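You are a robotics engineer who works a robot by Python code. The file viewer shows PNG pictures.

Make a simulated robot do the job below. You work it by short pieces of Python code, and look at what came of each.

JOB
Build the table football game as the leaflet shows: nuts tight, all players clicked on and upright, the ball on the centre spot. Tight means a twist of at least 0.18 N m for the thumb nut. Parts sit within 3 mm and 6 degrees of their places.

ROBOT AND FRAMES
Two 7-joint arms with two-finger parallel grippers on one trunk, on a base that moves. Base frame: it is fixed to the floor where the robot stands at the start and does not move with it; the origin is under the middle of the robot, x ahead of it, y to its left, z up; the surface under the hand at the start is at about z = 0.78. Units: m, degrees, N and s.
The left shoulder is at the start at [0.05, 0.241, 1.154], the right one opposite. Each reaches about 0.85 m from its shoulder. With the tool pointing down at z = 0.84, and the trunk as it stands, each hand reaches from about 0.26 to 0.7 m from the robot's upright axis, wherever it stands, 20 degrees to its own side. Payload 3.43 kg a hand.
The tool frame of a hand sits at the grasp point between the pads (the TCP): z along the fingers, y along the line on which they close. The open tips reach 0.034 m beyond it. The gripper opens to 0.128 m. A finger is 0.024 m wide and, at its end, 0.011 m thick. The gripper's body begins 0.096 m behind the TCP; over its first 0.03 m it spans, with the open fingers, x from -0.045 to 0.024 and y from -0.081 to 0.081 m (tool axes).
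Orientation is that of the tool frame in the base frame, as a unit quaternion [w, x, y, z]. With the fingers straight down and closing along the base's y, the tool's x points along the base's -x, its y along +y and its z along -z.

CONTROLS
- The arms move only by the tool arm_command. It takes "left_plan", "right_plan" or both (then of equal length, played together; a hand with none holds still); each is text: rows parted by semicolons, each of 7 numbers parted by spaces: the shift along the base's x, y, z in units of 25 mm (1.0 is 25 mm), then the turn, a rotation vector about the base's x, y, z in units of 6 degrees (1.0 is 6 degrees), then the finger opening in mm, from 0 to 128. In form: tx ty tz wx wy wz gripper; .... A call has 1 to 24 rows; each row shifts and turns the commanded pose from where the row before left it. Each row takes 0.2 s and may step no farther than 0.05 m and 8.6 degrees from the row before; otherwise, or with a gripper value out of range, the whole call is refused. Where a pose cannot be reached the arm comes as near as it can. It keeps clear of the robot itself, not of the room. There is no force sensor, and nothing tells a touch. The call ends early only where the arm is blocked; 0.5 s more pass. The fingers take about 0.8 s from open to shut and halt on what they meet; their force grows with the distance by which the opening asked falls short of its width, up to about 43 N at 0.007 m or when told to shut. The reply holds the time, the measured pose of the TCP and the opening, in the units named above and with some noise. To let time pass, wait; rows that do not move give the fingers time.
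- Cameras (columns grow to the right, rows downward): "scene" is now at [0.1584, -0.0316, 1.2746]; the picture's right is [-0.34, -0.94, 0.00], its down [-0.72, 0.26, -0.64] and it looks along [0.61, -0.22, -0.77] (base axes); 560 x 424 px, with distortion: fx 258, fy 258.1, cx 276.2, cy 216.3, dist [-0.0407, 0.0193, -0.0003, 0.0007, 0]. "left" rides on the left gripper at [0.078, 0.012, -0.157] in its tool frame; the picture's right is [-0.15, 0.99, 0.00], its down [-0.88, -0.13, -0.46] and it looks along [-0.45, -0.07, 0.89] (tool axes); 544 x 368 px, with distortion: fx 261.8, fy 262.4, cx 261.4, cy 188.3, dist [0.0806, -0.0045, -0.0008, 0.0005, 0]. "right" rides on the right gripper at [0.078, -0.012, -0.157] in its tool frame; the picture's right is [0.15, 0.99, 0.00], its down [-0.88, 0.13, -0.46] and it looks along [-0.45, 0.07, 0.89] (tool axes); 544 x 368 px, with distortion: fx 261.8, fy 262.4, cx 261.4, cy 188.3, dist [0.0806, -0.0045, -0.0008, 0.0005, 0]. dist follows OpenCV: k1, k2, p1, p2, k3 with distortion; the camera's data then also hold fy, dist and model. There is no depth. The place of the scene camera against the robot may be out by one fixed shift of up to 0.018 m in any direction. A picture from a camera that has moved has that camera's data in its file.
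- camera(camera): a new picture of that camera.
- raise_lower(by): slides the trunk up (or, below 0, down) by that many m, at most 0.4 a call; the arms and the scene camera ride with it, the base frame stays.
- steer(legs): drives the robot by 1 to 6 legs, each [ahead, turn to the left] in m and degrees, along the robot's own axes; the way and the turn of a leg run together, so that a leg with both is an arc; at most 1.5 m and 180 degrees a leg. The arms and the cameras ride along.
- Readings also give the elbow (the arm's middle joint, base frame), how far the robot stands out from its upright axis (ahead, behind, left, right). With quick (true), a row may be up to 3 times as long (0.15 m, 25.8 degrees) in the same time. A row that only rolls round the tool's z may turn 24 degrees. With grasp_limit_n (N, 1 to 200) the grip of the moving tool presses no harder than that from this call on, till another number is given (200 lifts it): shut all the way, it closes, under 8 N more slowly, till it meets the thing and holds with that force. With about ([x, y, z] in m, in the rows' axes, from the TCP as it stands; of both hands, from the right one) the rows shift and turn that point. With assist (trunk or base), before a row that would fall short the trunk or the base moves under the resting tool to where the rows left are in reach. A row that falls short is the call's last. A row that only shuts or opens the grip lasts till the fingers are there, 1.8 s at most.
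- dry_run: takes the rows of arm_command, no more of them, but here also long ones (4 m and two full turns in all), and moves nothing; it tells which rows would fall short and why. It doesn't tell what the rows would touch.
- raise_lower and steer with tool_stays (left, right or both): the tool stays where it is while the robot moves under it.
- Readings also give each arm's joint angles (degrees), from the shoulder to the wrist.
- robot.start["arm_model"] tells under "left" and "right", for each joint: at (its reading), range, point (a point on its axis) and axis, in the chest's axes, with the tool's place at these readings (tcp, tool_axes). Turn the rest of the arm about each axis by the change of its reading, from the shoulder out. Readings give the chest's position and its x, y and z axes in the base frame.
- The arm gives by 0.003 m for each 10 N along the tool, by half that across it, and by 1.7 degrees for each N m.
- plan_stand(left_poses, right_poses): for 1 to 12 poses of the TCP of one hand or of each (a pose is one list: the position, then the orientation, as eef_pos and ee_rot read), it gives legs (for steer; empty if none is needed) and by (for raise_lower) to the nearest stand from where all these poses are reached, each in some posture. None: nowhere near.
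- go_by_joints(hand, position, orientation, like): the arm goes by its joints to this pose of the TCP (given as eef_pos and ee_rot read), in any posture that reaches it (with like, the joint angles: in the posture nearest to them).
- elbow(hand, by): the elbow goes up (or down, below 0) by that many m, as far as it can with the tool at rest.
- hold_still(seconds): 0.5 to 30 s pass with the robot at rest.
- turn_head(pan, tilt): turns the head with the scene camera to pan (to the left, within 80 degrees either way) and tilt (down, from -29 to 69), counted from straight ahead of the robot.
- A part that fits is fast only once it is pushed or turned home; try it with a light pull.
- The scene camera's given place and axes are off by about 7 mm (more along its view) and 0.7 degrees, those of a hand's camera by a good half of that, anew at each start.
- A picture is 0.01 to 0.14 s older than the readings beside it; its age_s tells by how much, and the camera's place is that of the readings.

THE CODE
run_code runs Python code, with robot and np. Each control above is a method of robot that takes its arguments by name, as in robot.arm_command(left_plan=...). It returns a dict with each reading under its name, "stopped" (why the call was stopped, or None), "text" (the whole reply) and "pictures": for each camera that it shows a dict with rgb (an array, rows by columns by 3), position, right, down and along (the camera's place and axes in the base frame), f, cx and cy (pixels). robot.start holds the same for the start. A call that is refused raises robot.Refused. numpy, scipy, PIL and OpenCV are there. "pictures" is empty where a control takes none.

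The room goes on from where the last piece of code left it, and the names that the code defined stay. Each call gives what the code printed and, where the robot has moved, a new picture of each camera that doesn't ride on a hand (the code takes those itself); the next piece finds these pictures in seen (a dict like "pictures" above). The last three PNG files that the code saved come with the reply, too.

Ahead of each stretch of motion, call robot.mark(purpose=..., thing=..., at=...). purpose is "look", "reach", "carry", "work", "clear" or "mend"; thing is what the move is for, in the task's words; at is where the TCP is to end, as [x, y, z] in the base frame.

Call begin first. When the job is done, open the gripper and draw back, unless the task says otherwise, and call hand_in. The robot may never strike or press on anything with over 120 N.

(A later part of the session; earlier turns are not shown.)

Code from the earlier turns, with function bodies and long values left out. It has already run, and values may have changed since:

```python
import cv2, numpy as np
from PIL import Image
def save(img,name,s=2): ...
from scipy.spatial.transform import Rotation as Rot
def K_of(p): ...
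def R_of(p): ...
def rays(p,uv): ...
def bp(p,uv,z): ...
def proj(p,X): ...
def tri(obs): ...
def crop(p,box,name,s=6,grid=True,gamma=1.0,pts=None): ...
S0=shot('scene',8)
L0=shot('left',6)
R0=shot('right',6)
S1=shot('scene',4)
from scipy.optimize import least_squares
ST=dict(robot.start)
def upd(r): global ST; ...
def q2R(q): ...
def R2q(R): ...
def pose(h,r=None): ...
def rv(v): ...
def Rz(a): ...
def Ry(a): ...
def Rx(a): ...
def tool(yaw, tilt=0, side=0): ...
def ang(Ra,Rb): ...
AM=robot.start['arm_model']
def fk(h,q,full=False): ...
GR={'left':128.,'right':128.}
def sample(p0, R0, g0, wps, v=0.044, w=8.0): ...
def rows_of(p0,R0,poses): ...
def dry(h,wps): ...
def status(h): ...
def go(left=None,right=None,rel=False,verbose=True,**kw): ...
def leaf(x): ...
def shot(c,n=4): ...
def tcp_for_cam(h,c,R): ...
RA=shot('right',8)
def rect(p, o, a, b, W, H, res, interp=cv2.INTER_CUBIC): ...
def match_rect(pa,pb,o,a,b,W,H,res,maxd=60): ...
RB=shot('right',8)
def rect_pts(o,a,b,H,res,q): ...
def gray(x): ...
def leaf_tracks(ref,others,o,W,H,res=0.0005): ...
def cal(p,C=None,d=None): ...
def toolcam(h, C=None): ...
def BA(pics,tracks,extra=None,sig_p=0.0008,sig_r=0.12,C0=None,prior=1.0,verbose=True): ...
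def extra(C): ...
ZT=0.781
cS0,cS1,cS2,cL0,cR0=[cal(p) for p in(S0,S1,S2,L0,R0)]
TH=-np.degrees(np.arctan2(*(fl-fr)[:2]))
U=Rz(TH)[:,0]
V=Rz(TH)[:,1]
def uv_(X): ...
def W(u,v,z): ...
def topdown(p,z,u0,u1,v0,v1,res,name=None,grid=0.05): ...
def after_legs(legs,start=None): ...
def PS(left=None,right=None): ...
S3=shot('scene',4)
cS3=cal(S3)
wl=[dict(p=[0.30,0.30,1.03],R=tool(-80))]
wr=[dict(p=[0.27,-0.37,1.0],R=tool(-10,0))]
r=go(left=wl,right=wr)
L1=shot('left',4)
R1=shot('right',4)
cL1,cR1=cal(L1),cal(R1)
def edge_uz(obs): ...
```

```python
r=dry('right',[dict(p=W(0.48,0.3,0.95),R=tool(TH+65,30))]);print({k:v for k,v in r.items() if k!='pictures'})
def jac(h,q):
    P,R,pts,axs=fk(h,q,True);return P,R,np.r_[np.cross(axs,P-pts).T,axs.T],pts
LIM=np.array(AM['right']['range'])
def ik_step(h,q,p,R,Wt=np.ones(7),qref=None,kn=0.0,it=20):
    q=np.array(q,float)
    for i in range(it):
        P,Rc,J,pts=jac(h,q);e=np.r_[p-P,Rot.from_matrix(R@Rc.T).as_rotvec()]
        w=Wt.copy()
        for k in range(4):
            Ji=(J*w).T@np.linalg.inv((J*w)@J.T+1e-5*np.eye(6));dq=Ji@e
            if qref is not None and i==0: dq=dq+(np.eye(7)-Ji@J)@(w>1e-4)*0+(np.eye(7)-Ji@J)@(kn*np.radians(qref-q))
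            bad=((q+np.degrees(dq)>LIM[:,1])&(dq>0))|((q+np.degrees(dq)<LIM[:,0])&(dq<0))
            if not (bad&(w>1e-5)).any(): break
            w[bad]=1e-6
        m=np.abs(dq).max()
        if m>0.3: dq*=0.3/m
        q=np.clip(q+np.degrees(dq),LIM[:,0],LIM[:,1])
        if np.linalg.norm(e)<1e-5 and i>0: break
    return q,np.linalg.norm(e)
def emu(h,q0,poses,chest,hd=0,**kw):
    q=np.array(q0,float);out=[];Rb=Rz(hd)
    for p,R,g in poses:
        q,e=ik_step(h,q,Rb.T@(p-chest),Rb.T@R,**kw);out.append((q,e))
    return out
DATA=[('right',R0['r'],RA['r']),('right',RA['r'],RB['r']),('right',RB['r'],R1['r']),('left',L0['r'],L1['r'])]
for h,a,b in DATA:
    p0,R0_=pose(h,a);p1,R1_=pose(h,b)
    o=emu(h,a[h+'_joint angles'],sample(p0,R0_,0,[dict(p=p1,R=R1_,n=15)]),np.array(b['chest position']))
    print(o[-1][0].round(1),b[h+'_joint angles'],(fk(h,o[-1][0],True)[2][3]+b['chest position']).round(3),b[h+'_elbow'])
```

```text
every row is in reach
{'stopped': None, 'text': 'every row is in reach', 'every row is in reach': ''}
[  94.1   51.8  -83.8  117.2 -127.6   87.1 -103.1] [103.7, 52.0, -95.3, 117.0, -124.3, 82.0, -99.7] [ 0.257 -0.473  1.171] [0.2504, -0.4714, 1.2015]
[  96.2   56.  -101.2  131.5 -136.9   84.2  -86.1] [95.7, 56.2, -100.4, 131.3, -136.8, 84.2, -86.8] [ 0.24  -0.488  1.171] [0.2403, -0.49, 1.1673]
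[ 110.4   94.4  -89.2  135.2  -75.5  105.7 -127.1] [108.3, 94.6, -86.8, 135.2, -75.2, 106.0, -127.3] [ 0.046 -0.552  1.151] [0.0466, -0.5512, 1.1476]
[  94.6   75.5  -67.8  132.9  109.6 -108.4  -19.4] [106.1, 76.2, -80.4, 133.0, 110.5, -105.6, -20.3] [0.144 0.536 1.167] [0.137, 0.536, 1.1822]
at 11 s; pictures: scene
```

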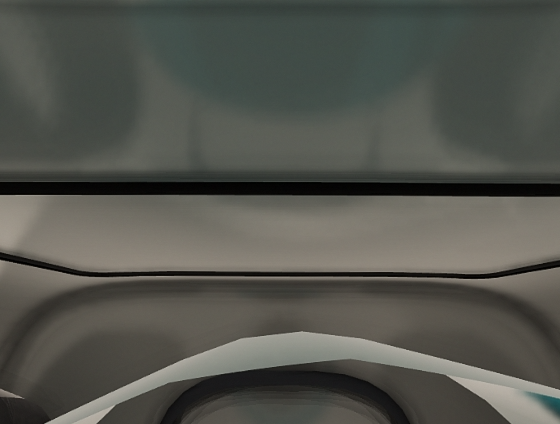

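```python
from scipy.ndimage import gaussian_filter1d
# leaflet from the calibrated scene pictures
ob=[(cS0,[0,1,2,3],[(223,232.5),(394.3,215.8),(406.5,82.5),(203.3,92.5)]),(cS1,[0],[(457.5,318.5)]),(cR0,[0,1],[(277.5,147.5),(44,58.5)]),(cR1,[1],[(222,217)]),(cal(RA),[3],[(483.5,236.5)])]
s=least_squares(lambda x:np.concatenate([(proj(p,leaf(x)[i])-u).ravel() for p,i,u in ob]),[.54,-.03,-.2,.5,.42,.3]);LEAF=leaf(s.x);print(s.x,np.abs(s.fun).max(),'\n',uv_(LEAF))
la=(LEAF[1]-LEAF[0]);LW=np.linalg.norm(la);la/=LW;lb=(LEAF[3]-LEAF[0]);LH=np.linalg.norm(lb);lb/=LH;ln=np.cross(la,lb)
CASE=dict(c=W(0.826,0.521,ZT),R=Rz(TH+2.0))
def d_box(X,c,R,half):
    q=np.abs((X-c)@R)-half;return np.linalg.norm(np.maximum(q,0),axis=1)+np.minimum(q.max(1),0)
def d_leaf(X):
    # wedge: the sheet with its stand behind it
    nb=np.cross([0,0,1.],la);nb/=np.linalg.norm(nb)
    q=X-LEAF[0];a=q@la;dep=(LEAF[3]-LEAF[0])@nb
    da=np.maximum(np.maximum(-a,a-LW),0)
    y=q@nb;z=q[:,2];T=np.array([[0,0],[dep,LEAF[3][2]-LEAF[0][2]],[dep+0.02,0]]);Pp=np.c_[y,z];dd=[];ins=np.ones(len(X),bool)
    for i in range(3):
        A,B=T[i],T[(i+1)%3];t=np.clip((Pp-A)@(B-A)/((B-A)@(B-A)),0,1);dd.append(np.linalg.norm(Pp-A-t[:,None]*(B-A),axis=1))
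        ins&=((B-A)[0]*(Pp-A)[:,1]-(B-A)[1]*(Pp-A)[:,0])<=0
    d2=np.where(ins,0,np.min(dd,0));return np.hypot(da,d2)
def boxpts(lo,hi,st=0.012):
    ax=[np.linspace(l,h,max(2,int(np.ceil((h-l)/st))+1)) for l,h in zip(lo,hi)];G=np.array(np.meshgrid(*ax)).reshape(3,-1).T
    return G[((G==np.array(lo))|(G==np.array(hi))).any(1)]
def hand_pts(h,g):
    g=g/2000;s=1 if h=='left' else -1;w=max(0.072,g+0.017)
    fing=np.r_[boxpts([-.012,g,-.096],[.012,g+.013,.034]),boxpts([-.012,-g-.013,-.096],[.012,-g,.034])]
    body=np.r_[boxpts([-.045,-w,-.126],[.024,w,-.096]),boxpts([-.045,-.08,-.18],[.035,.08,-.126])]
    camb=boxpts([.055,.012*s-.028,-.19],[.10,.012*s+.028,-.145])
    return fing,np.r_[body,camb]
def chest_of(r=None):
    r=r or ST;a=r['chest axes'][0];return np.array(r['chest position'],float),np.degrees(np.arctan2(a[1],a[0]))
def clear_of(h,q,g,chest,hd):
    P,R,pts,_=fk(h,q,True);Rb=Rz(hd);P=Rb@P+chest;R=Rb@R;pts=pts@Rb.T+chest
    f,b=hand_pts(h,g);f=f@R.T+P;b=b@R.T+P
    seg=lambda A,B,n:A+np.linspace(0,1,n)[:,None]*(B-A)
    arm=np.r_[seg(pts[1],pts[3],12),seg(pts[3],pts[5],12),seg(pts[5],P-R[:,2]*.18,3)];rad=np.r_[[.063]*12,np.linspace(.06,.05,12),[.05]*3]
    o={}
    tb=lambda X:d_box(X,W(0.722,0.136,ZT-0.3),Rz(TH),np.array([.304,.644,.3]))
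    cs=lambda X:d_box(X,CASE['c']+[0,0,.045],CASE['R'],np.array([.12,.195,.045]))
    for nm,fn in(('leaf',d_leaf),('table',tb),('case',cs),('wall',lambda X:np.minimum(0.97-X@V,1.15-X@U))):
        o[nm]=min((fn(arm)-rad).min(),fn(b).min())
    o['fleaf']=d_leaf(f).min();o['ftable']=tb(f).min()
    return o,pts[3]
def rollR(Ra,Rb,roll=None):
    # swing of the tool axis plus a roll about it; roll: wanted sense/size hint in degrees
    za,zb=Ra[:,2],Rb[:,2];c=np.cross(za,zb);s=np.linalg.norm(c);sw=c/s*np.arctan2(s,za@zb) if s>1e-9 else np.zeros(3)
    Rm=(rv(sw)@Ra).T@Rb;ph=np.degrees(np.arctan2(Rm[1,0],Rm[0,0]))
    if roll is not None: ph+=360*np.round((roll-ph)/360)
    return sw,ph
def sample(p0,R0,g0,wps,v=0.045,w=8.2):
    segs=[];pc,Rc,gc=p0,R0,g0;DT=0.05
    Ps=[p0];Qs=[R0];Gs=[g0];Bs=[0.]
    for k in wps:
        p=np.array(k.get('p',pc),float);R=k.get('R',Rc);g=k.get('g',gc)
        sw,ph=rollR(Rc,R,k.get('roll'));f=lambda s:rv(sw*s)@Rc@Rz(ph*s)
        a=sum(ang(f(i/12),f((i+1)/12)) for i in range(12))
        n=k.get('n') or max(0.3,np.linalg.norm(p-pc)/k.get('v',v),a/k.get('w',w));m=max(1,int(np.ceil(n/DT)))
        for i in range(1,m+1):
            s=i/m;Ps.append(pc+(p-pc)*s);Qs.append(f(s));Gs.append(g if k.get('gnow') else gc+(g-gc)*s)
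        pc,Rc,gc=p,R,g
    Ps=np.array(Ps);q=Rot.from_matrix(np.array(Qs)).as_quat()
    for i in range(1,len(q)):
        if q[i]@q[i-1]<0: q[i]*=-1
    sg=wps[0].get('blend',0.6)/DT;Gs=np.array(Gs,float)
    if sg>0 and len(Ps)>30:
        pad=int(1.0*sg);ext=lambda A:np.r_[np.repeat(A[:1],pad,0),A,np.repeat(A[-1:],pad,0)]
        def sm(A):
            A=ext(A);m=int(4*sg)+1;m=min(m,len(A)-1)
            B=np.r_[2*A[0]-A[1:m+1][::-1],A,2*A[-1]-A[-m-1:-1][::-1]];return gaussian_filter1d(B,sg,axis=0,mode='nearest')[m:-m]
        pe,qe=Ps[-1].copy(),q[-1].copy();Ps=sm(Ps);q=sm(q);Gs=ext(Gs);Ps[-1]=pe;q[-1]=qe
    n=max(1,int(np.ceil((len(Ps)-1)*DT-1e-6)));t=np.linspace(0,len(Ps)-1,n+1)[1:];ix=np.arange(len(Ps))
    it=lambda A:np.array([np.interp(t,ix,A[:,j]) for j in range(A.shape[1])]).T
    return list(zip(it(Ps),Rot.from_quat(it(q)).as_matrix(),it(Gs[:,None])[:,0]))
def check(h,wps,q0=None,chest=None,hd=None,g0=None,show=True):
    c0,h0=chest_of();chest=c0 if chest is None else chest;hd=h0 if hd is None else hd
    if q0 is None: q0=ST[h+'_joint angles'];p0,R0_=pose(h)
    else: p0,R0_=fk(h,q0);p0=Rz(hd)@p0+chest;R0_=Rz(hd)@R0_
    ps=sample(p0,R0_,GR[h] if g0 is None else g0,wps);o=emu(h,q0,ps,chest,hd)
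    cl=[clear_of(h,q,x[2],chest,hd) for (q,e),x in zip(o,ps)];Q=np.array([q for q,e in o])
    if show:
        print(h,'rows',len(ps),'max err %.4f'%max(e for q,e in o),'q end',Q[-1].round(0),'elbow',uv_(cl[-1][1]).round(3),'limit margin',np.minimum(Q-LIM[:,0],LIM[:,1]-Q).min(0).round(0))
        print('   min clearance',{k:'%.3f@%d'%(min(c[0][k] for c in cl),np.argmin([c[0][k] for c in cl])) for k in cl[0][0]})
    return Q[-1]
def T(yaw,tilt=0,side=0): return tool(TH+yaw,tilt,side)
g2=W(0.478,0.305,0.80);Rg=T(-115,-50)
wp=[dict(p=[0.40,-0.15,0.99],R=tool(-85,-25)),dict(p=g2-Rg[:,2]*0.08+[0,0,0.04],R=Rg,g=110)]
q=check('right',wp);q=check('right',[dict(p=g2)],q0=q,g0=100)
```

```text
[ 0.5286 -0.0271 -0.2149  0.5075  0.4182  0.3   ] 1.5282736895597395 
 [[ 0.497   0.1819  0.783 ]
 [ 0.5748 -0.229   0.783 ]
 [ 0.7181 -0.2019  1.0452]
 [ 0.6403  0.209   1.0452]]
right rows 18 max err 0.0000 q end [  78.   26.  -97.  109. -147.   49.   61.] elbow [ 0.444 -0.203  1.091] limit margin [62. 49. 45.  9. 17. 11. 51.]
   min clearance {'leaf': '0.095@17', 'table': '0.138@17', 'case': '0.288@17', 'wall': '0.601@9', 'fleaf': '0.028@15', 'ftable': '0.079@17'}
right rows 4 max err 0.0000 q end [  69.   14. -100.   85. -153.   38.   60.] elbow [ 0.424 -0.145  1.041] limit margin [ 93.  37.  47.  39.  11.  68. 111.]
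   min clearance {'leaf': '0.019@3', 'table': '0.046@3', 'case': '0.219@3', 'wall': '0.631@3', 'fleaf': '0.035@3', 'ftable': '-0.012@3'}
at 11 s; pictures: none, as the robot has not moved
```

```python
robot.mark(purpose='look',thing='goal',at=list(map(float,pose('right')[0])))
r=upd(robot.turn_head(pan=12,tilt=48));S4=shot('scene',6)
wp=[dict(p=[0.40,-0.13,0.99],R=tool(-85,-25)),dict(p=g2-Rg[:,2]*0.10+[0,0.005,0.035],R=Rg,g=110)]
q=check('right',wp)
robot.mark(purpose='reach',thing='goal',at=list(map(float,g2)))
r=go(right=wp)
R2=shot('right',6);S5=shot('scene',4)
save(R2['rgb'],'a.png',2.5);save(S4['rgb'],'b.png',2.5)
```

```text
right rows 18 max err 0.0000 q end [  79.   28.  -97.  112. -147.   51.   63.] elbow [ 0.445 -0.21   1.097] limit margin [62. 51. 46.  9. 17. 11. 51.]
   min clearance {'leaf': '0.107@17', 'table': '0.146@17', 'case': '0.302@17', 'wall': '0.608@9', 'fleaf': '0.038@15', 'ftable': '0.087@17'}
right p [0.5018 0.0465 0.8996] grip 110.0 q [78.8, 28.3, -96.9, 112.1, -146.4, 50.1, 61.8] elbow [0.3281, -0.3671, 1.0971] chest 1.152 | err mm [-0.4733 -0.9057  0.3212] deg 0.62 rows 18 t 16.9
at 17 s; pictures: scene, a.png, b.png
```

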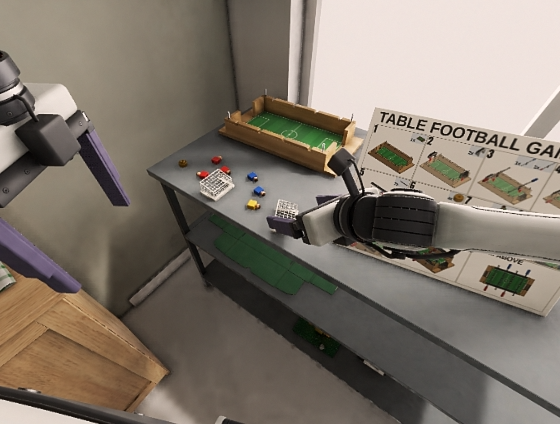

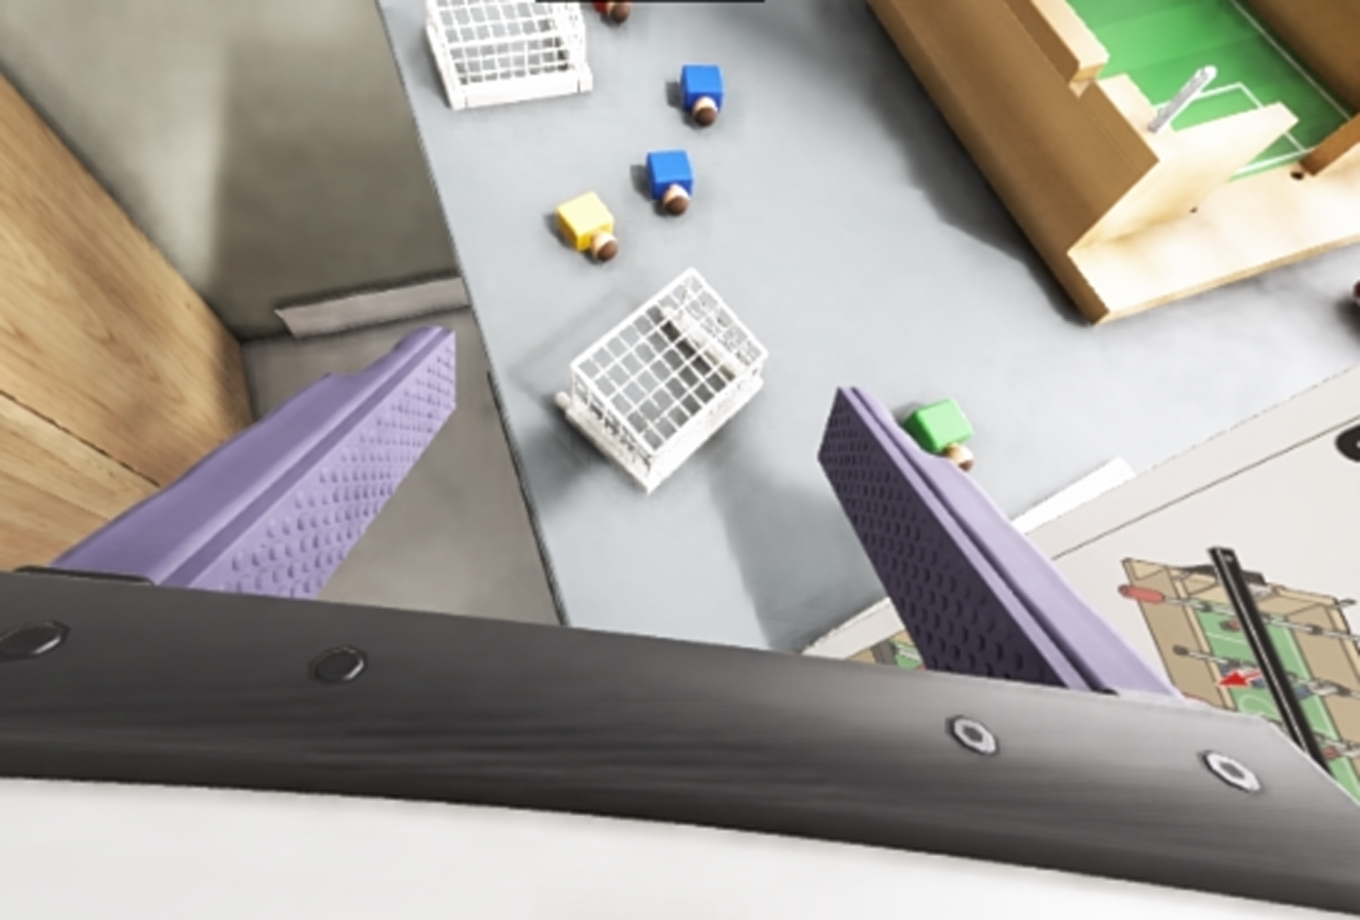

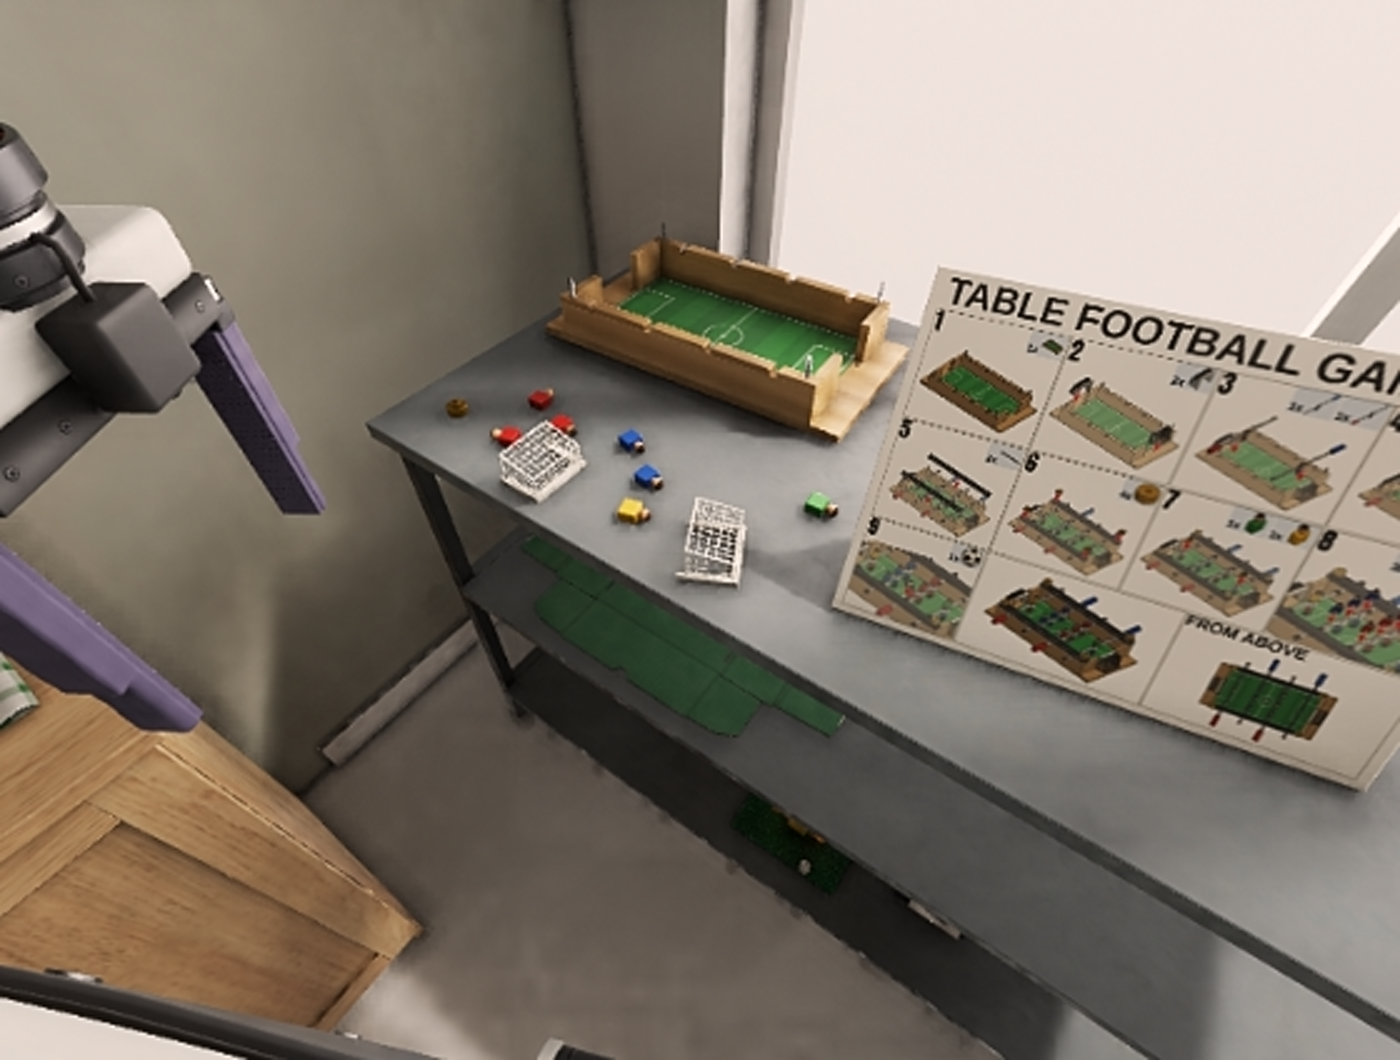

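```python
def montage(ims,name,cols=None):
    cols=cols or len(ims);h=max(i.shape[0] for i in ims);w=max(i.shape[1] for i in ims);rows=int(np.ceil(len(ims)/cols))
    M=np.zeros((rows*(h+4),cols*(w+4),3),np.uint8)
    for k,i in enumerate(ims): M[(k//cols)*(h+4):(k//cols)*(h+4)+i.shape[0],(k%cols)*(w+4):(k%cols)*(w+4)+i.shape[1]]=i
    Image.fromarray(M).save(name)
crop(R2,(210,95,320,205),'a.png',10,gamma=2.0)
montage([crop(S4,(260,190,310,240),None,14,gamma=1.5),crop(S0,(145,205,195,255),None,14,gamma=1.5),crop(S1,(383,240,433,290),None,14,gamma=1.5),crop(R1,(494,250,544,300),None,14,gamma=2)],'b.png',2)
montage([crop(L1,(460,65,544,150),None,9,gamma=2),crop(R2,(160,0,250,55),None,8,gamma=2),crop(R2,(420,10,544,135),None,6,gamma=2)],'c.png',2)
```

```text
at 17 s; pictures: a.png, b.png, c.png
```

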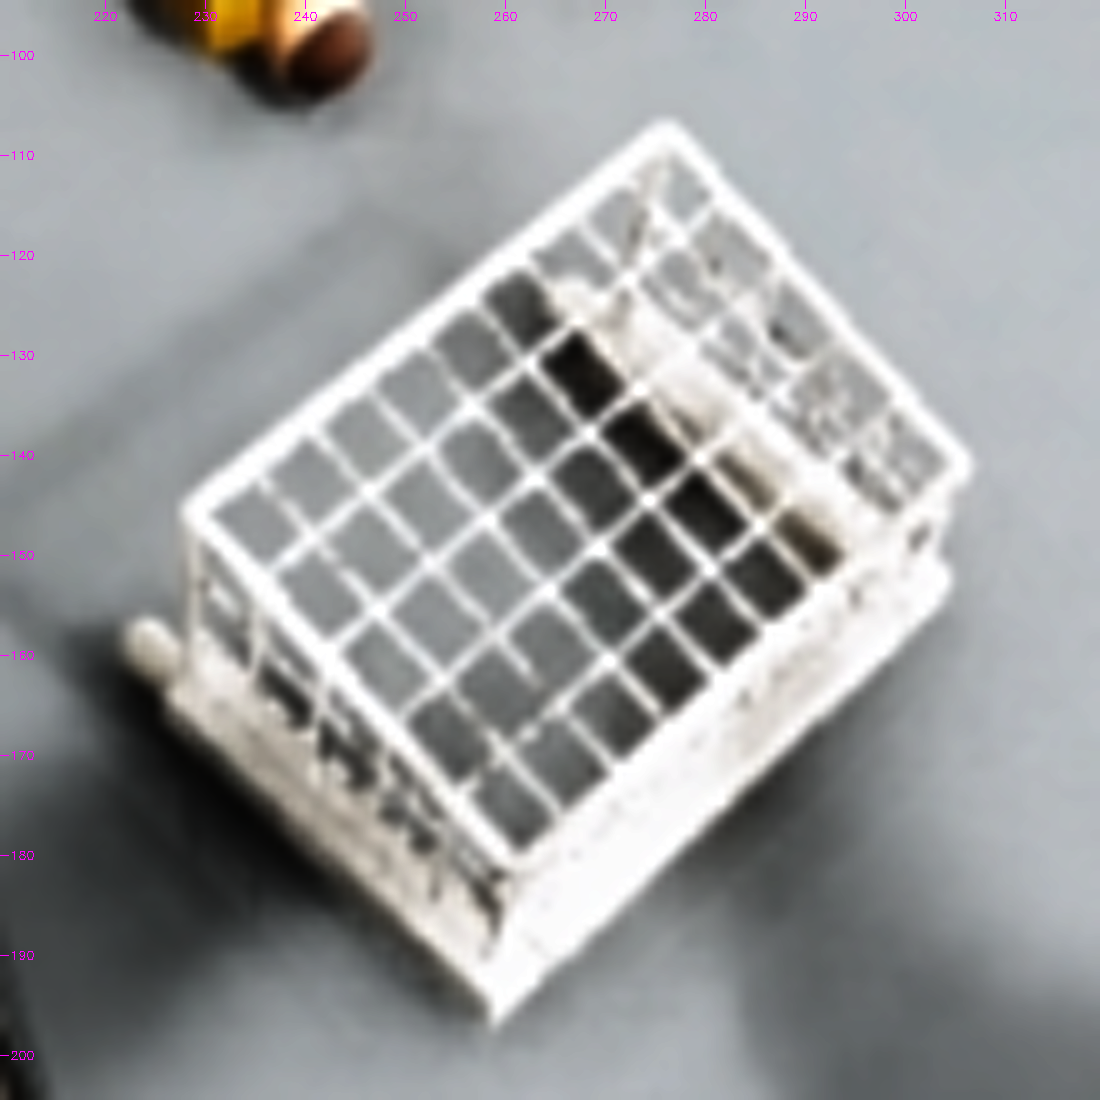

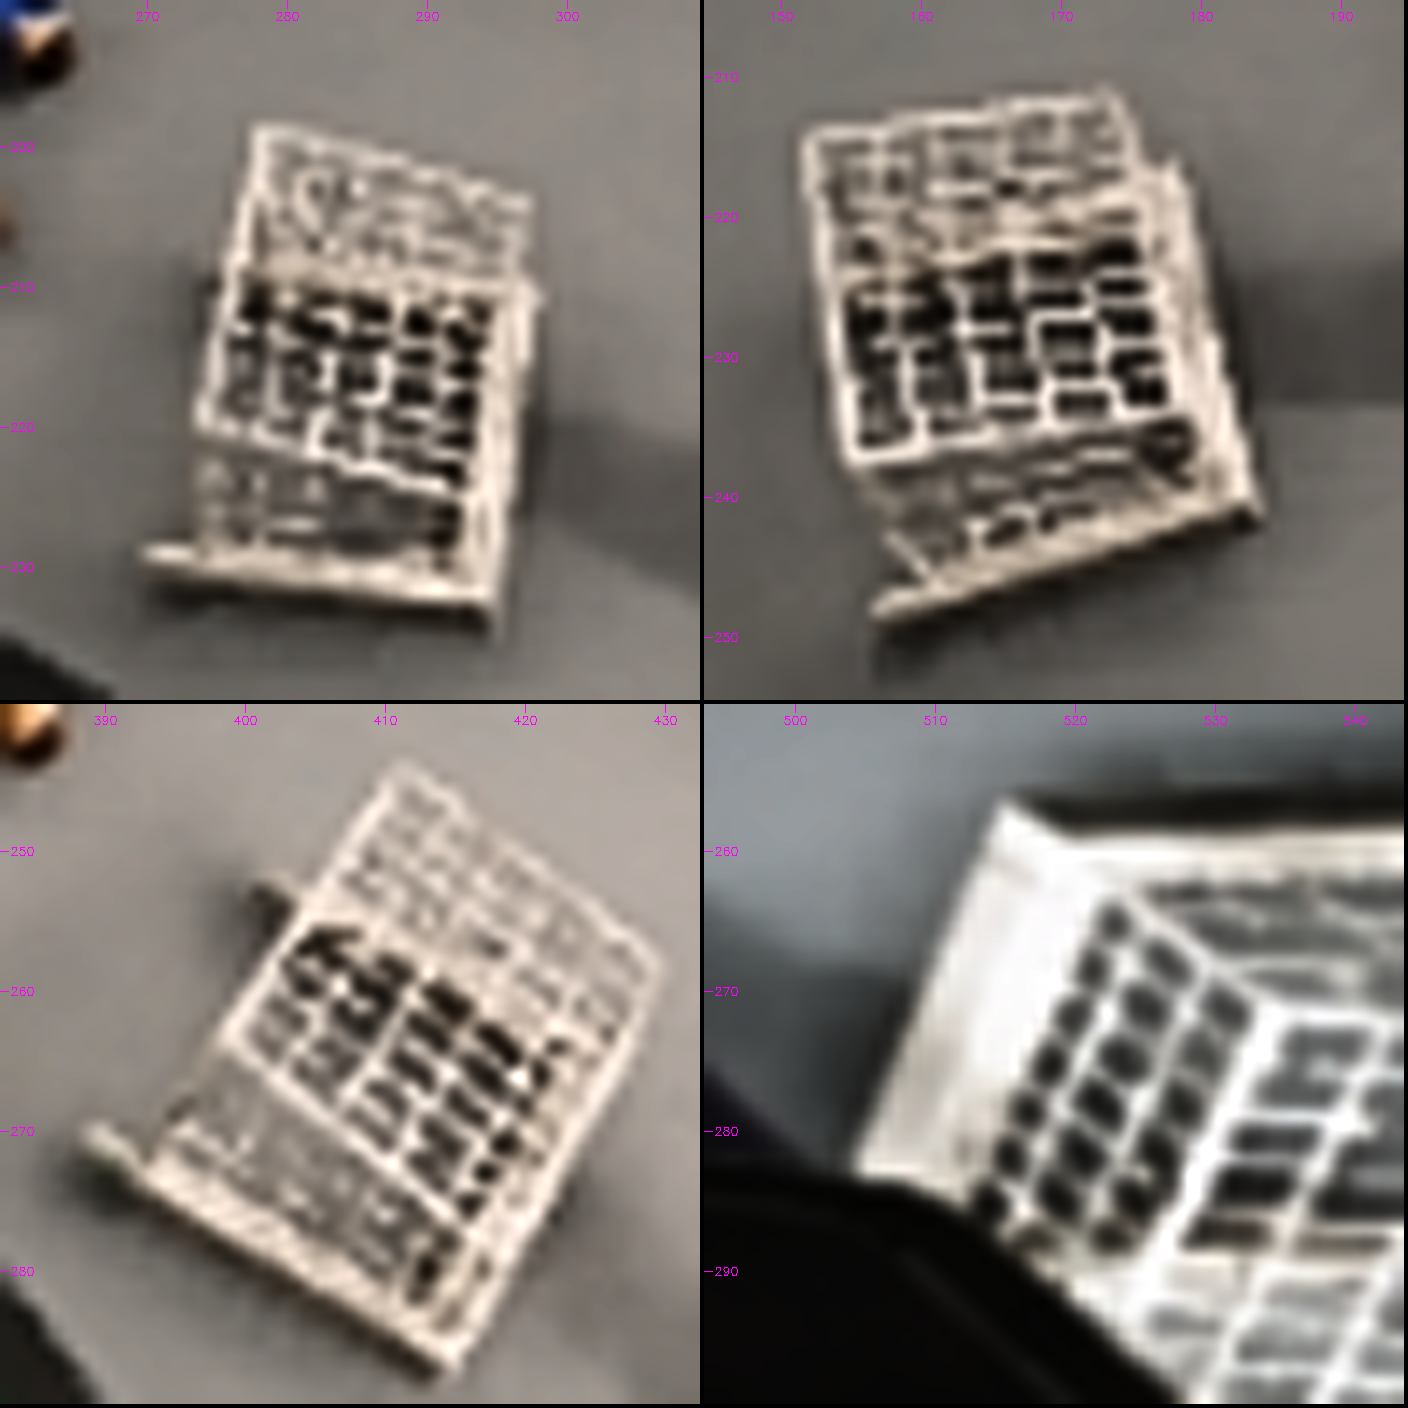

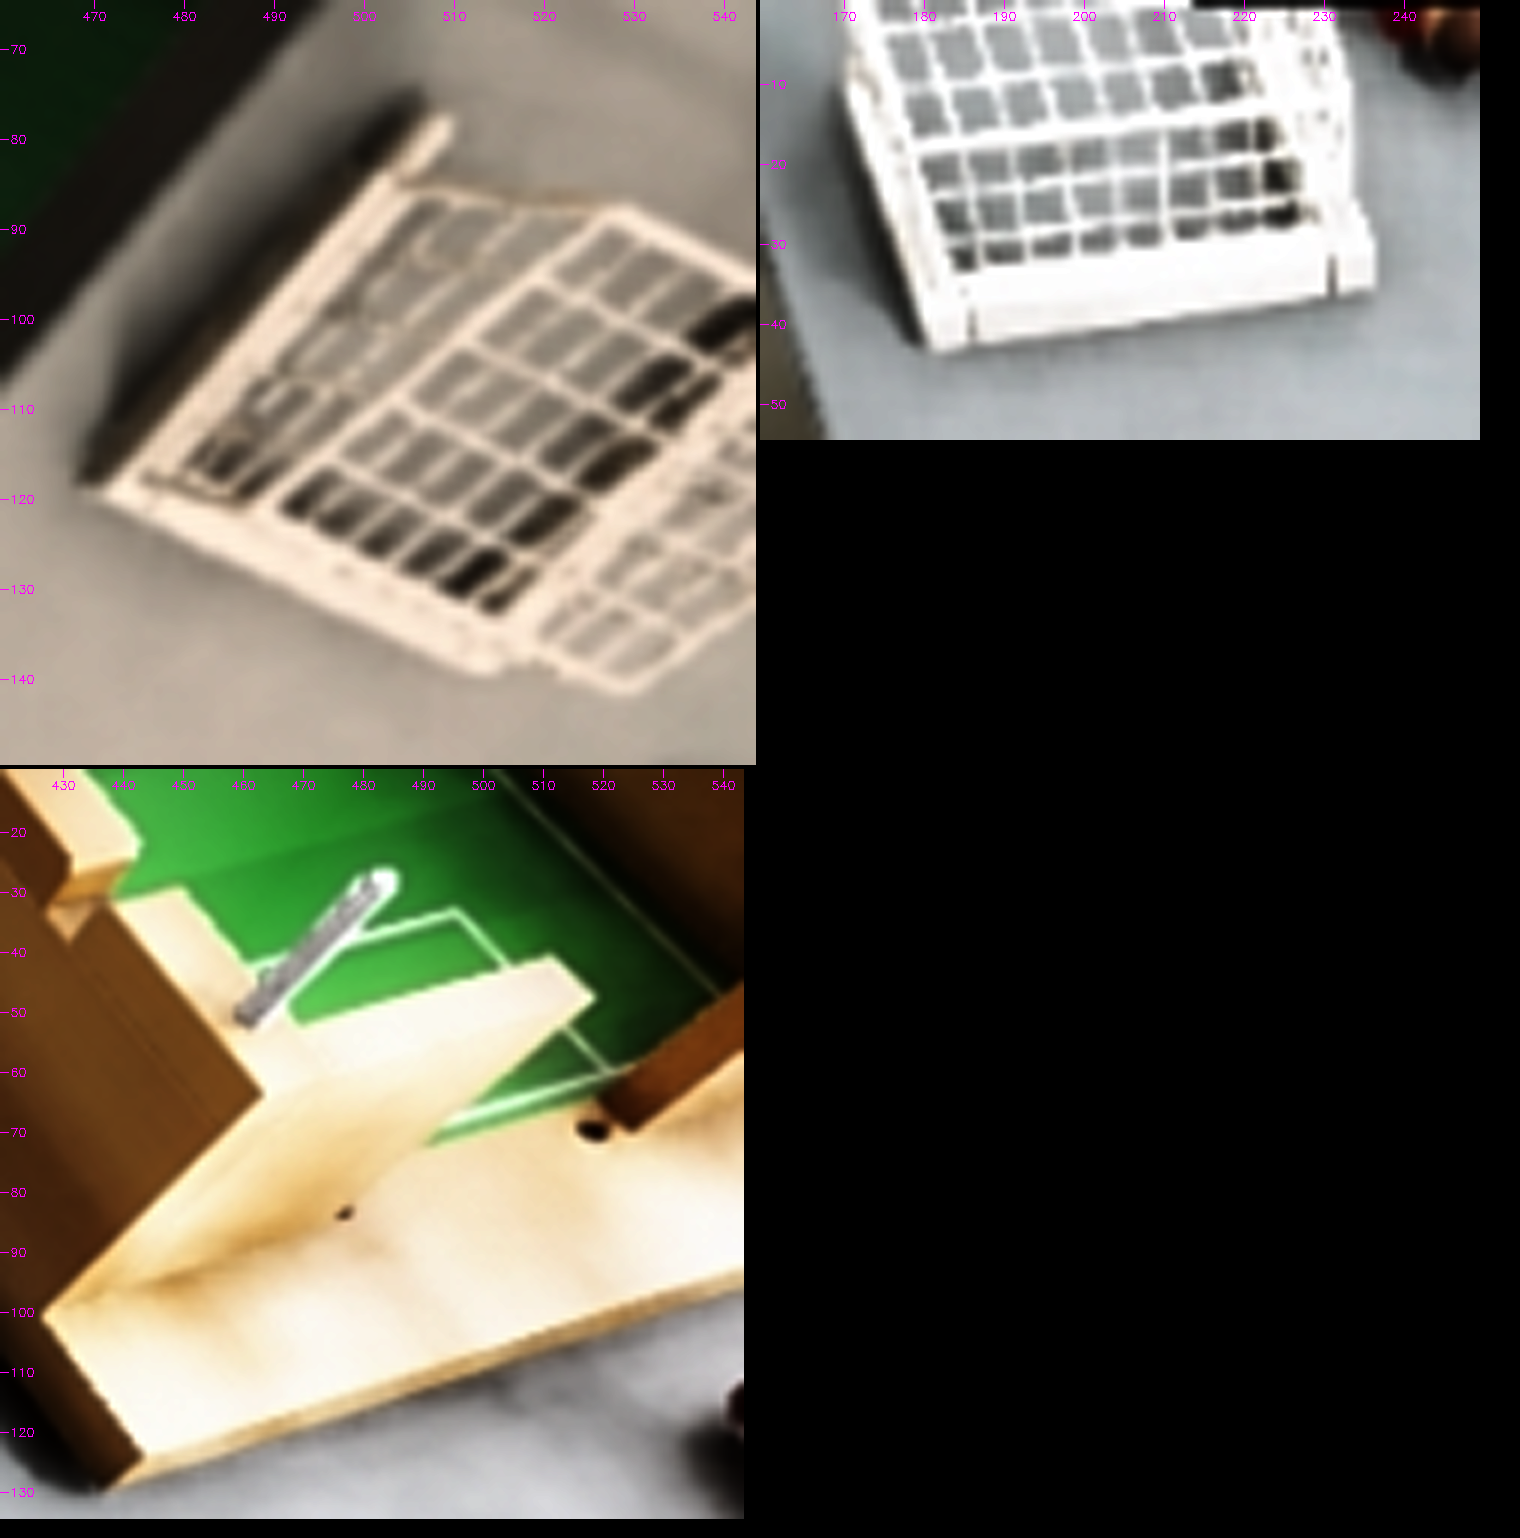

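```python
cR2,cS4=cal(R2),cal(S4)
def goal_pts(s):
    wn,d1,d2,H2,wo,H,wp_,L,t=s
    # goal frame: x = back, y = width, z = up; origin between the pins at the foot of the posts
    return dict(bbN=[d1,-wn,0.001],bbF=[d1,wn,0.001],btN=[d2,-wn,H2],btF=[d2,wn,H2],ptN=[-t/2,-wo,H],ptF=[-t/2,wo,H],pinN=[0,-wp_,-L],pinF=[0,wp_,-L])
def lying(x,t):
    h=Rz(TH+x[2])[:,0];n=np.array([0,0,1.]);return W(x[0],x[1],ZT+t/2),np.array([n,np.cross(h,n),h]).T
obs2=[(cR2,dict(bbN=(228.5,145.5),bbF=(276,107.5),btN=(260.5,181),btF=(305.5,141),ptN=(259,197),ptF=(304.5,154),pinN=(222.7,157.5),pinF=(265,123))),
(cS4,dict(bbN=(274,219.3),bbF=(278,198.7),btN=(292.7,224.5),btF=(297,203.7),pinN=(269.3,229),ptN=(294.5,234))),
(cS0,dict(bbN=(155.3,237.3),bbF=(152,214),btN=(178,234),btF=(173.5,211.3),pinN=(156.5,248),ptN=(184.5,241.5))),
(cS1,dict(bbN=(398.7,263.7),bbF=(411,244.3),btN=(416,277),btF=(429,258),pinN=(388.3,270),pinF=(400.5,253),ptN=(414.5,287.5))),
(cR1,dict(ptN=(515,256.5),btN=(533.5,271.5)))]
obs1=[(cL1,dict(pinN=(509.3,77.5),bbN=(528.5,87.7),btN=(487.5,121),btF=(529.5,141),ptN=(470.5,119.5),ptF=(515,139.5))),(cR2,dict(ptN=(181,43.5),ptF=(236.5,35.5))),(cL0,dict(pinN=(294.5,175.5),bbN=(291,182.5),bbF=(281,213),btF=(257.5,205.5)))]
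def fg(x):
    s=np.r_[x[:8],0.006];G=goal_pts(s);res=[]
    for xx,ob in((x[8:11],obs2),(x[11:14],obs1)):
        o,R=lying(xx,s[8])
        for p,d in ob:
            for k,u in d.items(): res.append(proj(p,o+R@(np.array(G[k])*[1,-1,1]))-u)
    return np.concatenate(res)
s=least_squares(fg,[.035,.035,.025,.048,.04,.05,.036,.008,.48,.32,-67,.48,.55,-92],x_scale=[.001]*10+[1,.001,.001,1],loss='soft_l1');print(s.x,'\n',s.fun.reshape(-1,2).round(1).tolist())
GS=np.r_[s.x[:8],0.006];G2=s.x[8:11];G1=s.x[11:14]
crop(S4,(210,80,370,185),'a.png',9)
```

```text
[  0.0352   0.0373   0.0247   0.047    0.0386   0.0521   0.0345   0.0091   0.4785   0.3297 -63.3028   0.4767   0.5538 -89.2407] 
 [[0.2, -0.5], [0.6, -1.0], [0.2, 0.3], [-0.1, -0.6], [0.2, -0.5], [-0.2, 0.2], [0.6, -1.2], [0.3, -0.8], [-0.3, 0.9], [0.2, 0.4], [0.7, 1.5], [-0.6, 1.0], [0.4, 0.7], [0.2, 0.8], [-0.2, 0.3], [-0.3, 0.5], [0.5, 0.3], [0.1, 0.9], [-0.1, 0.5], [-0.1, 0.4], [-0.6, 0.3], [-0.2, 0.3], [1.2, 2.7], [-0.1, 0.9], [0.0, 1.0], [0.2, -0.6], [-0.6, 1.6], [-0.1, 1.3], [0.1, 0.1], [1.1, 0.4], [0.2, 0.7], [1.2, 0.5], [1.3, -0.0], [-1.4, 0.1], [-2.9, 0.0], [-0.4, -1.4], [0.1, -2.0], [-0.5, -0.8], [-0.1, -1.0], [-0.5, -0.4], [0.5, -1.1]]
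at 17 s; pictures: a.png
```

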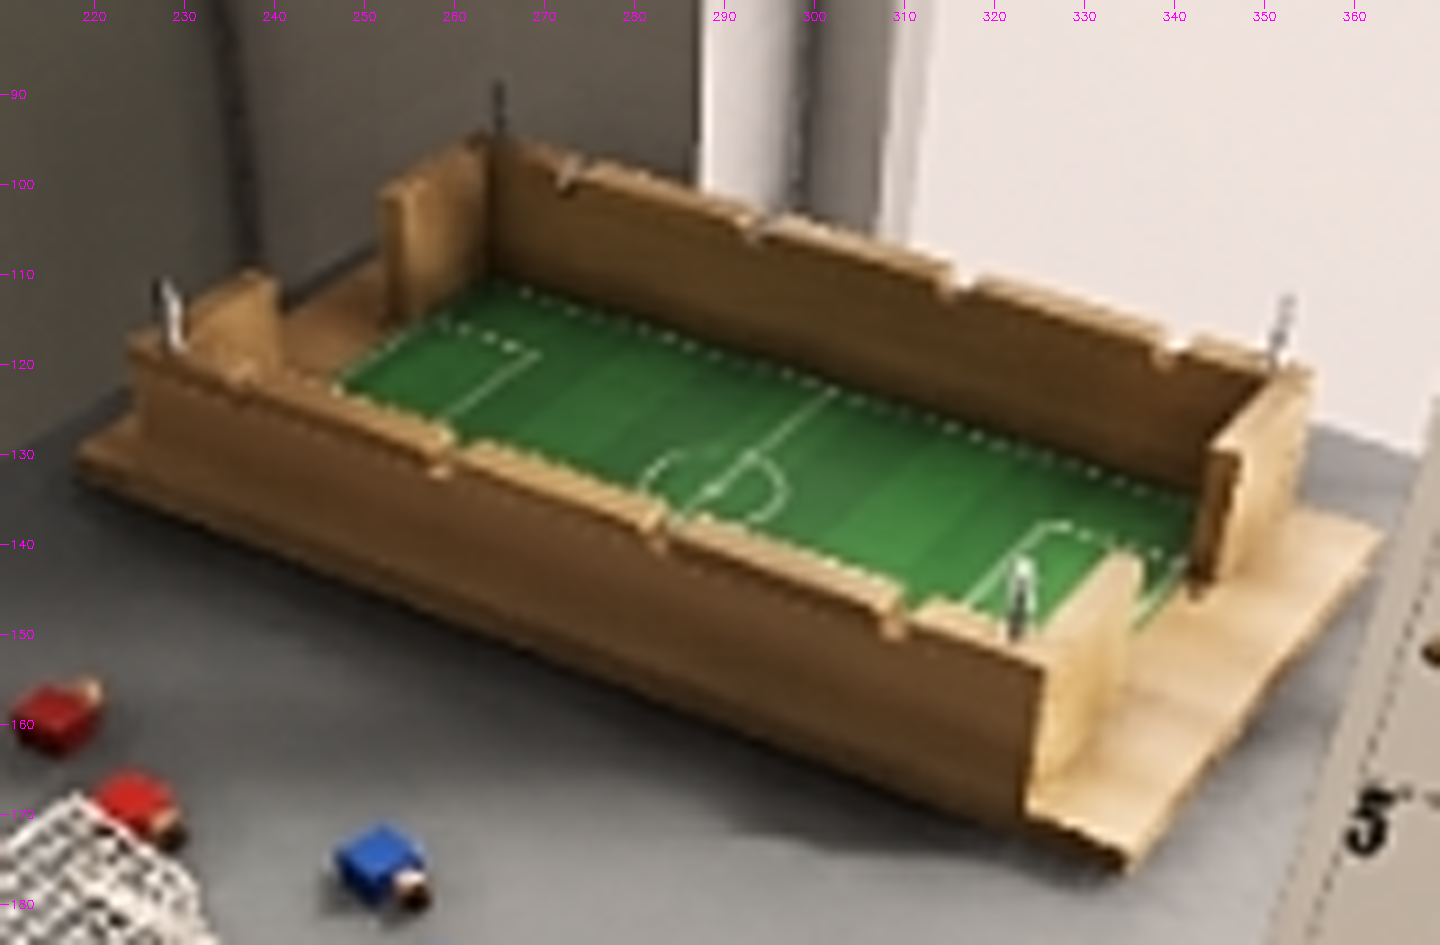

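```python
CS=dict(a=.117,bl=.235,wl=.19,t=.012,tb=.012,hw=.066,gp=.04,xs=.11,ys=.178,zs=.092,xh=.0345,yh=.185,n1=.045,n2=.135,te=.010)
def case_pt(k,S=None):
    S=S or CS
    if k=='centre': return np.array([0,0,S['tb']])
    nm,c=k.split('_');sx=-1 if c[0]=='F' else 1;sy=1 if c[1]=='L' else -1
    v=dict(studtop=(S['xs'],S['ys'],S['zs']),studbase=(S['xs'],S['ys'],S['hw']),basetop=(S['a'],S['bl'],S['tb']),basebot=(S['a'],S['bl'],0),
      walltop=(S['a'],S['wl'],S['hw']),wallbot=(S['a'],S['wl'],S['tb']),intop=(S['a']-S['t'],S['wl']-S['te'],S['hw']),inbot=(S['a']-S['t'],S['wl']-S['te'],S['tb']),
      gaptopo=(S['gp'],S['wl'],S['hw']),gaptopi=(S['gp'],S['wl']-S['te'],S['hw']),gapboto=(S['gp'],S['wl'],S['tb']),gapboti=(S['gp'],S['wl']-S['te'],S['tb']),hole=(S['xh'],S['yh'],S['tb']))[nm]
    return np.array([v[0]*sx,v[1]*sy,v[2]])
COBS=[(S4,dict(studtop_FL=(228,110.8),studtop_BL=(265,88.8),studtop_BR=(352.5,112.3),studtop_FR=(323.2,141.7),studbase_FL=(229.3,118),studbase_BR=(351,120),studbase_FR=(322.3,150.3),basetop_FR=(334.5,174),basetop_BR=(363,139.3),basetop_FL=(218,129.8),basebot_FR=(335,176.7),walltop_FR=(325,153.5),walltop_BR=(355,121),walltop_FL=(223.5,118),wallbot_FR=(323.5,168.3),centre=(288.7,134),hole_BR=(342.5,145))),
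(R2,dict(studtop_FR=(483.3,27.8),studbase_FR=(460.3,51),walltop_FR=(463.3,63.7),wallbot_FR=(426.5,101),basetop_FR=(443.3,124.3),basebot_FR=(436.7,129.8),gaptopo_FR=(518.7,47.3),gaptopi_FR=(511.3,40.5),gapboto_BR=(525,70),gapboti_BR=(518.7,64.3),hole_BR=(518.3,69.7),intop_FR=(470,52))),
(S0,dict(studtop_FL=(51.3,139.8),studtop_BL=(90.3,102.8),studtop_FR=(175.8,141.5),studtop_BR=(195,102.8),basetop_FL=(50.3,165.3),basetop_FR=(201,167),centre=(138.7,142.8),hole_BR=(198.7,137.3),walltop_FR=(183.5,150))),
(S1,dict(studtop_FL=(388.7,138.3),studtop_BL=(437.5,126.8),studtop_FR=(490.3,205),studtop_BR=(545.5,182.8),basetop_FL=(369.6,153.3),basetop_FR=(488.5,244),centre=(446,180),hole_BR=(511.7,215),walltop_FR=(486.5,218),basetop_BR=(546,217),hole_BL=(411.3,149.3)))]
def fit_case(obs,free=None,x0=None,sig=0.0015,verbose=True):
    keys=list(CS) if free is None else free
    c0=uv_(CASE['c']);x0=np.r_[c0[0],c0[1],np.degrees(np.arctan2(CASE['R'][1,0],CASE['R'][0,0]))-TH,c0[2],[CS[k] for k in keys],np.zeros(6*len(obs))];nk=len(keys)
    def f(x):
        S=dict(CS);S.update(zip(keys,x[4:4+nk]));R=Rz(TH+x[2]);c=W(x[0],x[1],x[3]);res=[];Dd=x[4+nk:].reshape(-1,6)
        for (p,d),dd in zip(obs,Dd):
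            res.append((proj(cal(p,None,dd),np.array([c+R@case_pt(k,S) for k in d]))-np.array(list(d.values()))).ravel()/0.5)
        res+=[(x[4:4+nk]-x0[4:4+nk])/0.01,[(x[3]-ZT)/0.002],(Dd/np.r_[[sig]*3,[np.radians(.15)]*3]).ravel()]
        return np.concatenate(res)
    s=least_squares(f,x0,x_scale=np.r_[.001,.001,.1,.001,[.001]*(len(x0)-4)],loss='soft_l1',f_scale=1.5);x=s.x
    if verbose:
        print('case u,v,yaw,z',x[:4],{k:round(v,4) for k,v in zip(keys,x[4:4+nk])});i=0
        for (p,d),dd in zip(obs,x[4+nk:].reshape(-1,6)):
            e=s.fun[i:i+2*len(d)].reshape(-1,2)*.5;i+=2*len(d);print('  d mm',(dd[:3]*1e3).round(1),np.degrees(dd[3:]).round(2),'rms %.2f'%np.sqrt((e**2).mean()),{k:v.round(1).tolist() for k,v in zip(d,e) if np.abs(v).max()>0.9})
    return dict(c=W(x[0],x[1],x[3]),R=Rz(TH+x[2])),dict(zip(keys,x[4:4+nk])),x[4+nk:].reshape(-1,6)
CASE,S_,_=fit_case(COBS);CS.update(S_)
def CW(x,y,z): return CASE['c']+CASE['R']@np.array([x,y,z])
for k in('studtop_BL','studtop_BR','studtop_FL','studtop_FR','hole_BL','hole_FR'): print(k,uv_(CW(*case_pt(k))))
```

```text
case u,v,yaw,z [0.8225 0.5177 2.032  0.782 ] {'a': np.float64(0.1152), 'bl': np.float64(0.2271), 'wl': np.float64(0.1891), 't': np.float64(0.0171), 'tb': np.float64(0.0113), 'hw': np.float64(0.0666), 'gp': np.float64(0.0424), 'xs': np.float64(0.1073), 'ys': np.float64(0.1733), 'zs': np.float64(0.0923), 'xh': np.float64(0.0358), 'yh': np.float64(0.185), 'n1': np.float64(0.045), 'n2': np.float64(0.135), 'te': np.float64(0.0116)}
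  d mm [-0.8  0.1 -0.4] [ 0.01  0.01 -0.  ] rms 0.43 {'walltop_BR': [1.1, -0.7], 'wallbot_FR': [-0.4, 1.0]}
  d mm [1.7 0.4 0.3] [ 0.1  -0.08  0.03] rms 0.30 {}
  d mm [-0.9  0.1 -0.2] [ 0.05  0.04 -0.  ] rms 0.39 {'walltop_FR': [-0.2, 1.0]}
  d mm [ 0.3 -0.6 -0.1] [-0.01  0.05 -0.04] rms 0.39 {'walltop_FR': [1.0, -0.1]}
studtop_BL [0.9235 0.6947 0.8743]
studtop_BR [0.9358 0.3484 0.8743]
studtop_FL [0.7091 0.6871 0.8743]
studtop_FR [0.7214 0.3408 0.8743]
hole_BL [0.8517 0.7039 0.7932]
hole_FR [0.7932 0.3316 0.7932]
at 17 s; pictures: none, as the robot has not moved
```

```python
def tipTCP(tip,R): return np.array(tip)-R[:,2]*0.034
def dryw(h,wps,**kw):
    p0,R0_=pose(h);ps=sample(p0,R0_,GR[h],wps);st=int(np.ceil(len(ps)/24));ps=ps[::-1][::st][::-1]
    r=robot.dry_run(**{h+'_plan':'; '.join(rows_of(p0,R0_,ps))},**kw);print('dry:',r['text'].replace('\n',' | '))
o2,Rg2=lying(G2,0.006)
Rp=T(G2[2],-20);tip=o2+Rg2@[0.012,0,0.028];pp_=tipTCP(tip,Rp)
w1=[dict(p=pp_-Rp[:,2]*0.075,R=Rp,g=100)]
w2=[dict(p=pp_,v=0.025)]
Rs=T(50,70);tips=W(0.472,0.295,ZT+0.009+0.028+0.001);ps_=tipTCP(tips,Rs)
w3=[dict(p=pp_+[0,0,0.05]),dict(p=ps_+[0,0,0.035],R=Rs),dict(p=ps_,v=0.015)]
q=check('right',w1);q=check('right',w2,q0=q,g0=100);q=check('right',w3,q0=q,g0=70)
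q=check('right',[dict(p=tipTCP(tips+[0,0,0.0],T(50,18)),R=T(50,18))],q0=q,g0=90)
dryw('right',w1+w2+w3)
```

```text
right rows 9 max err 0.0000 q end [ 90.   2. -98.  50. -69.  70. -50.] elbow [ 0.424 -0.075  1.15 ] limit margin [ 76.  25.  41.  34.  24.  45. 115.]
   min clearance {'leaf': '0.014@7', 'table': '0.150@0', 'case': '0.166@8', 'wall': '0.524@8', 'fleaf': '0.044@2', 'ftable': '0.077@4'}
right rows 5 max err 0.0000 q end [  83.   -4. -100.   40.  -71.   66.  -54.] elbow [ 0.404 -0.043  1.11 ] limit margin [ 81.  19.  47.  38.  93.  45. 118.]
   min clearance {'leaf': '0.016@0', 'table': '0.122@4', 'case': '0.133@4', 'wall': '0.526@0', 'fleaf': '0.063@0', 'ftable': '0.011@4'}
right rows 22 max err 0.1555 q end [  93.    6. -111.  103. -164.   65.  -78.] elbow [ 0.431 -0.093  1.158] limit margin [75. 20. 28. 38.  0. 48. 90.]
   min clearance {'leaf': '0.030@0', 'table': '0.094@13', 'case': '0.140@0', 'wall': '0.536@0', 'fleaf': '0.063@13', 'ftable': '0.032@0'}
right rows 7 max err 0.0000 q end [  93.   -1. -110.   71.  -94.   60. -131.] elbow [ 0.415 -0.057  1.162] limit margin [73. 22. 36. 42.  6. 52. 41.]
   min clearance {'leaf': '0.075@6', 'table': '0.154@6', 'case': '0.211@6', 'wall': '0.621@6', 'fleaf': '0.060@6', 'ftable': '0.034@6'}
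dry: right hand would fall short: row 14, 15, 16, 17 (row 14: joint 5 at its end (1 is at the shoulder); short by 0.004 m and 10.0 degrees; another posture of the arm reaches the last pose; with assist the robot looks for a place from which the rows are in reach)
at 17 s; pictures: scene
```

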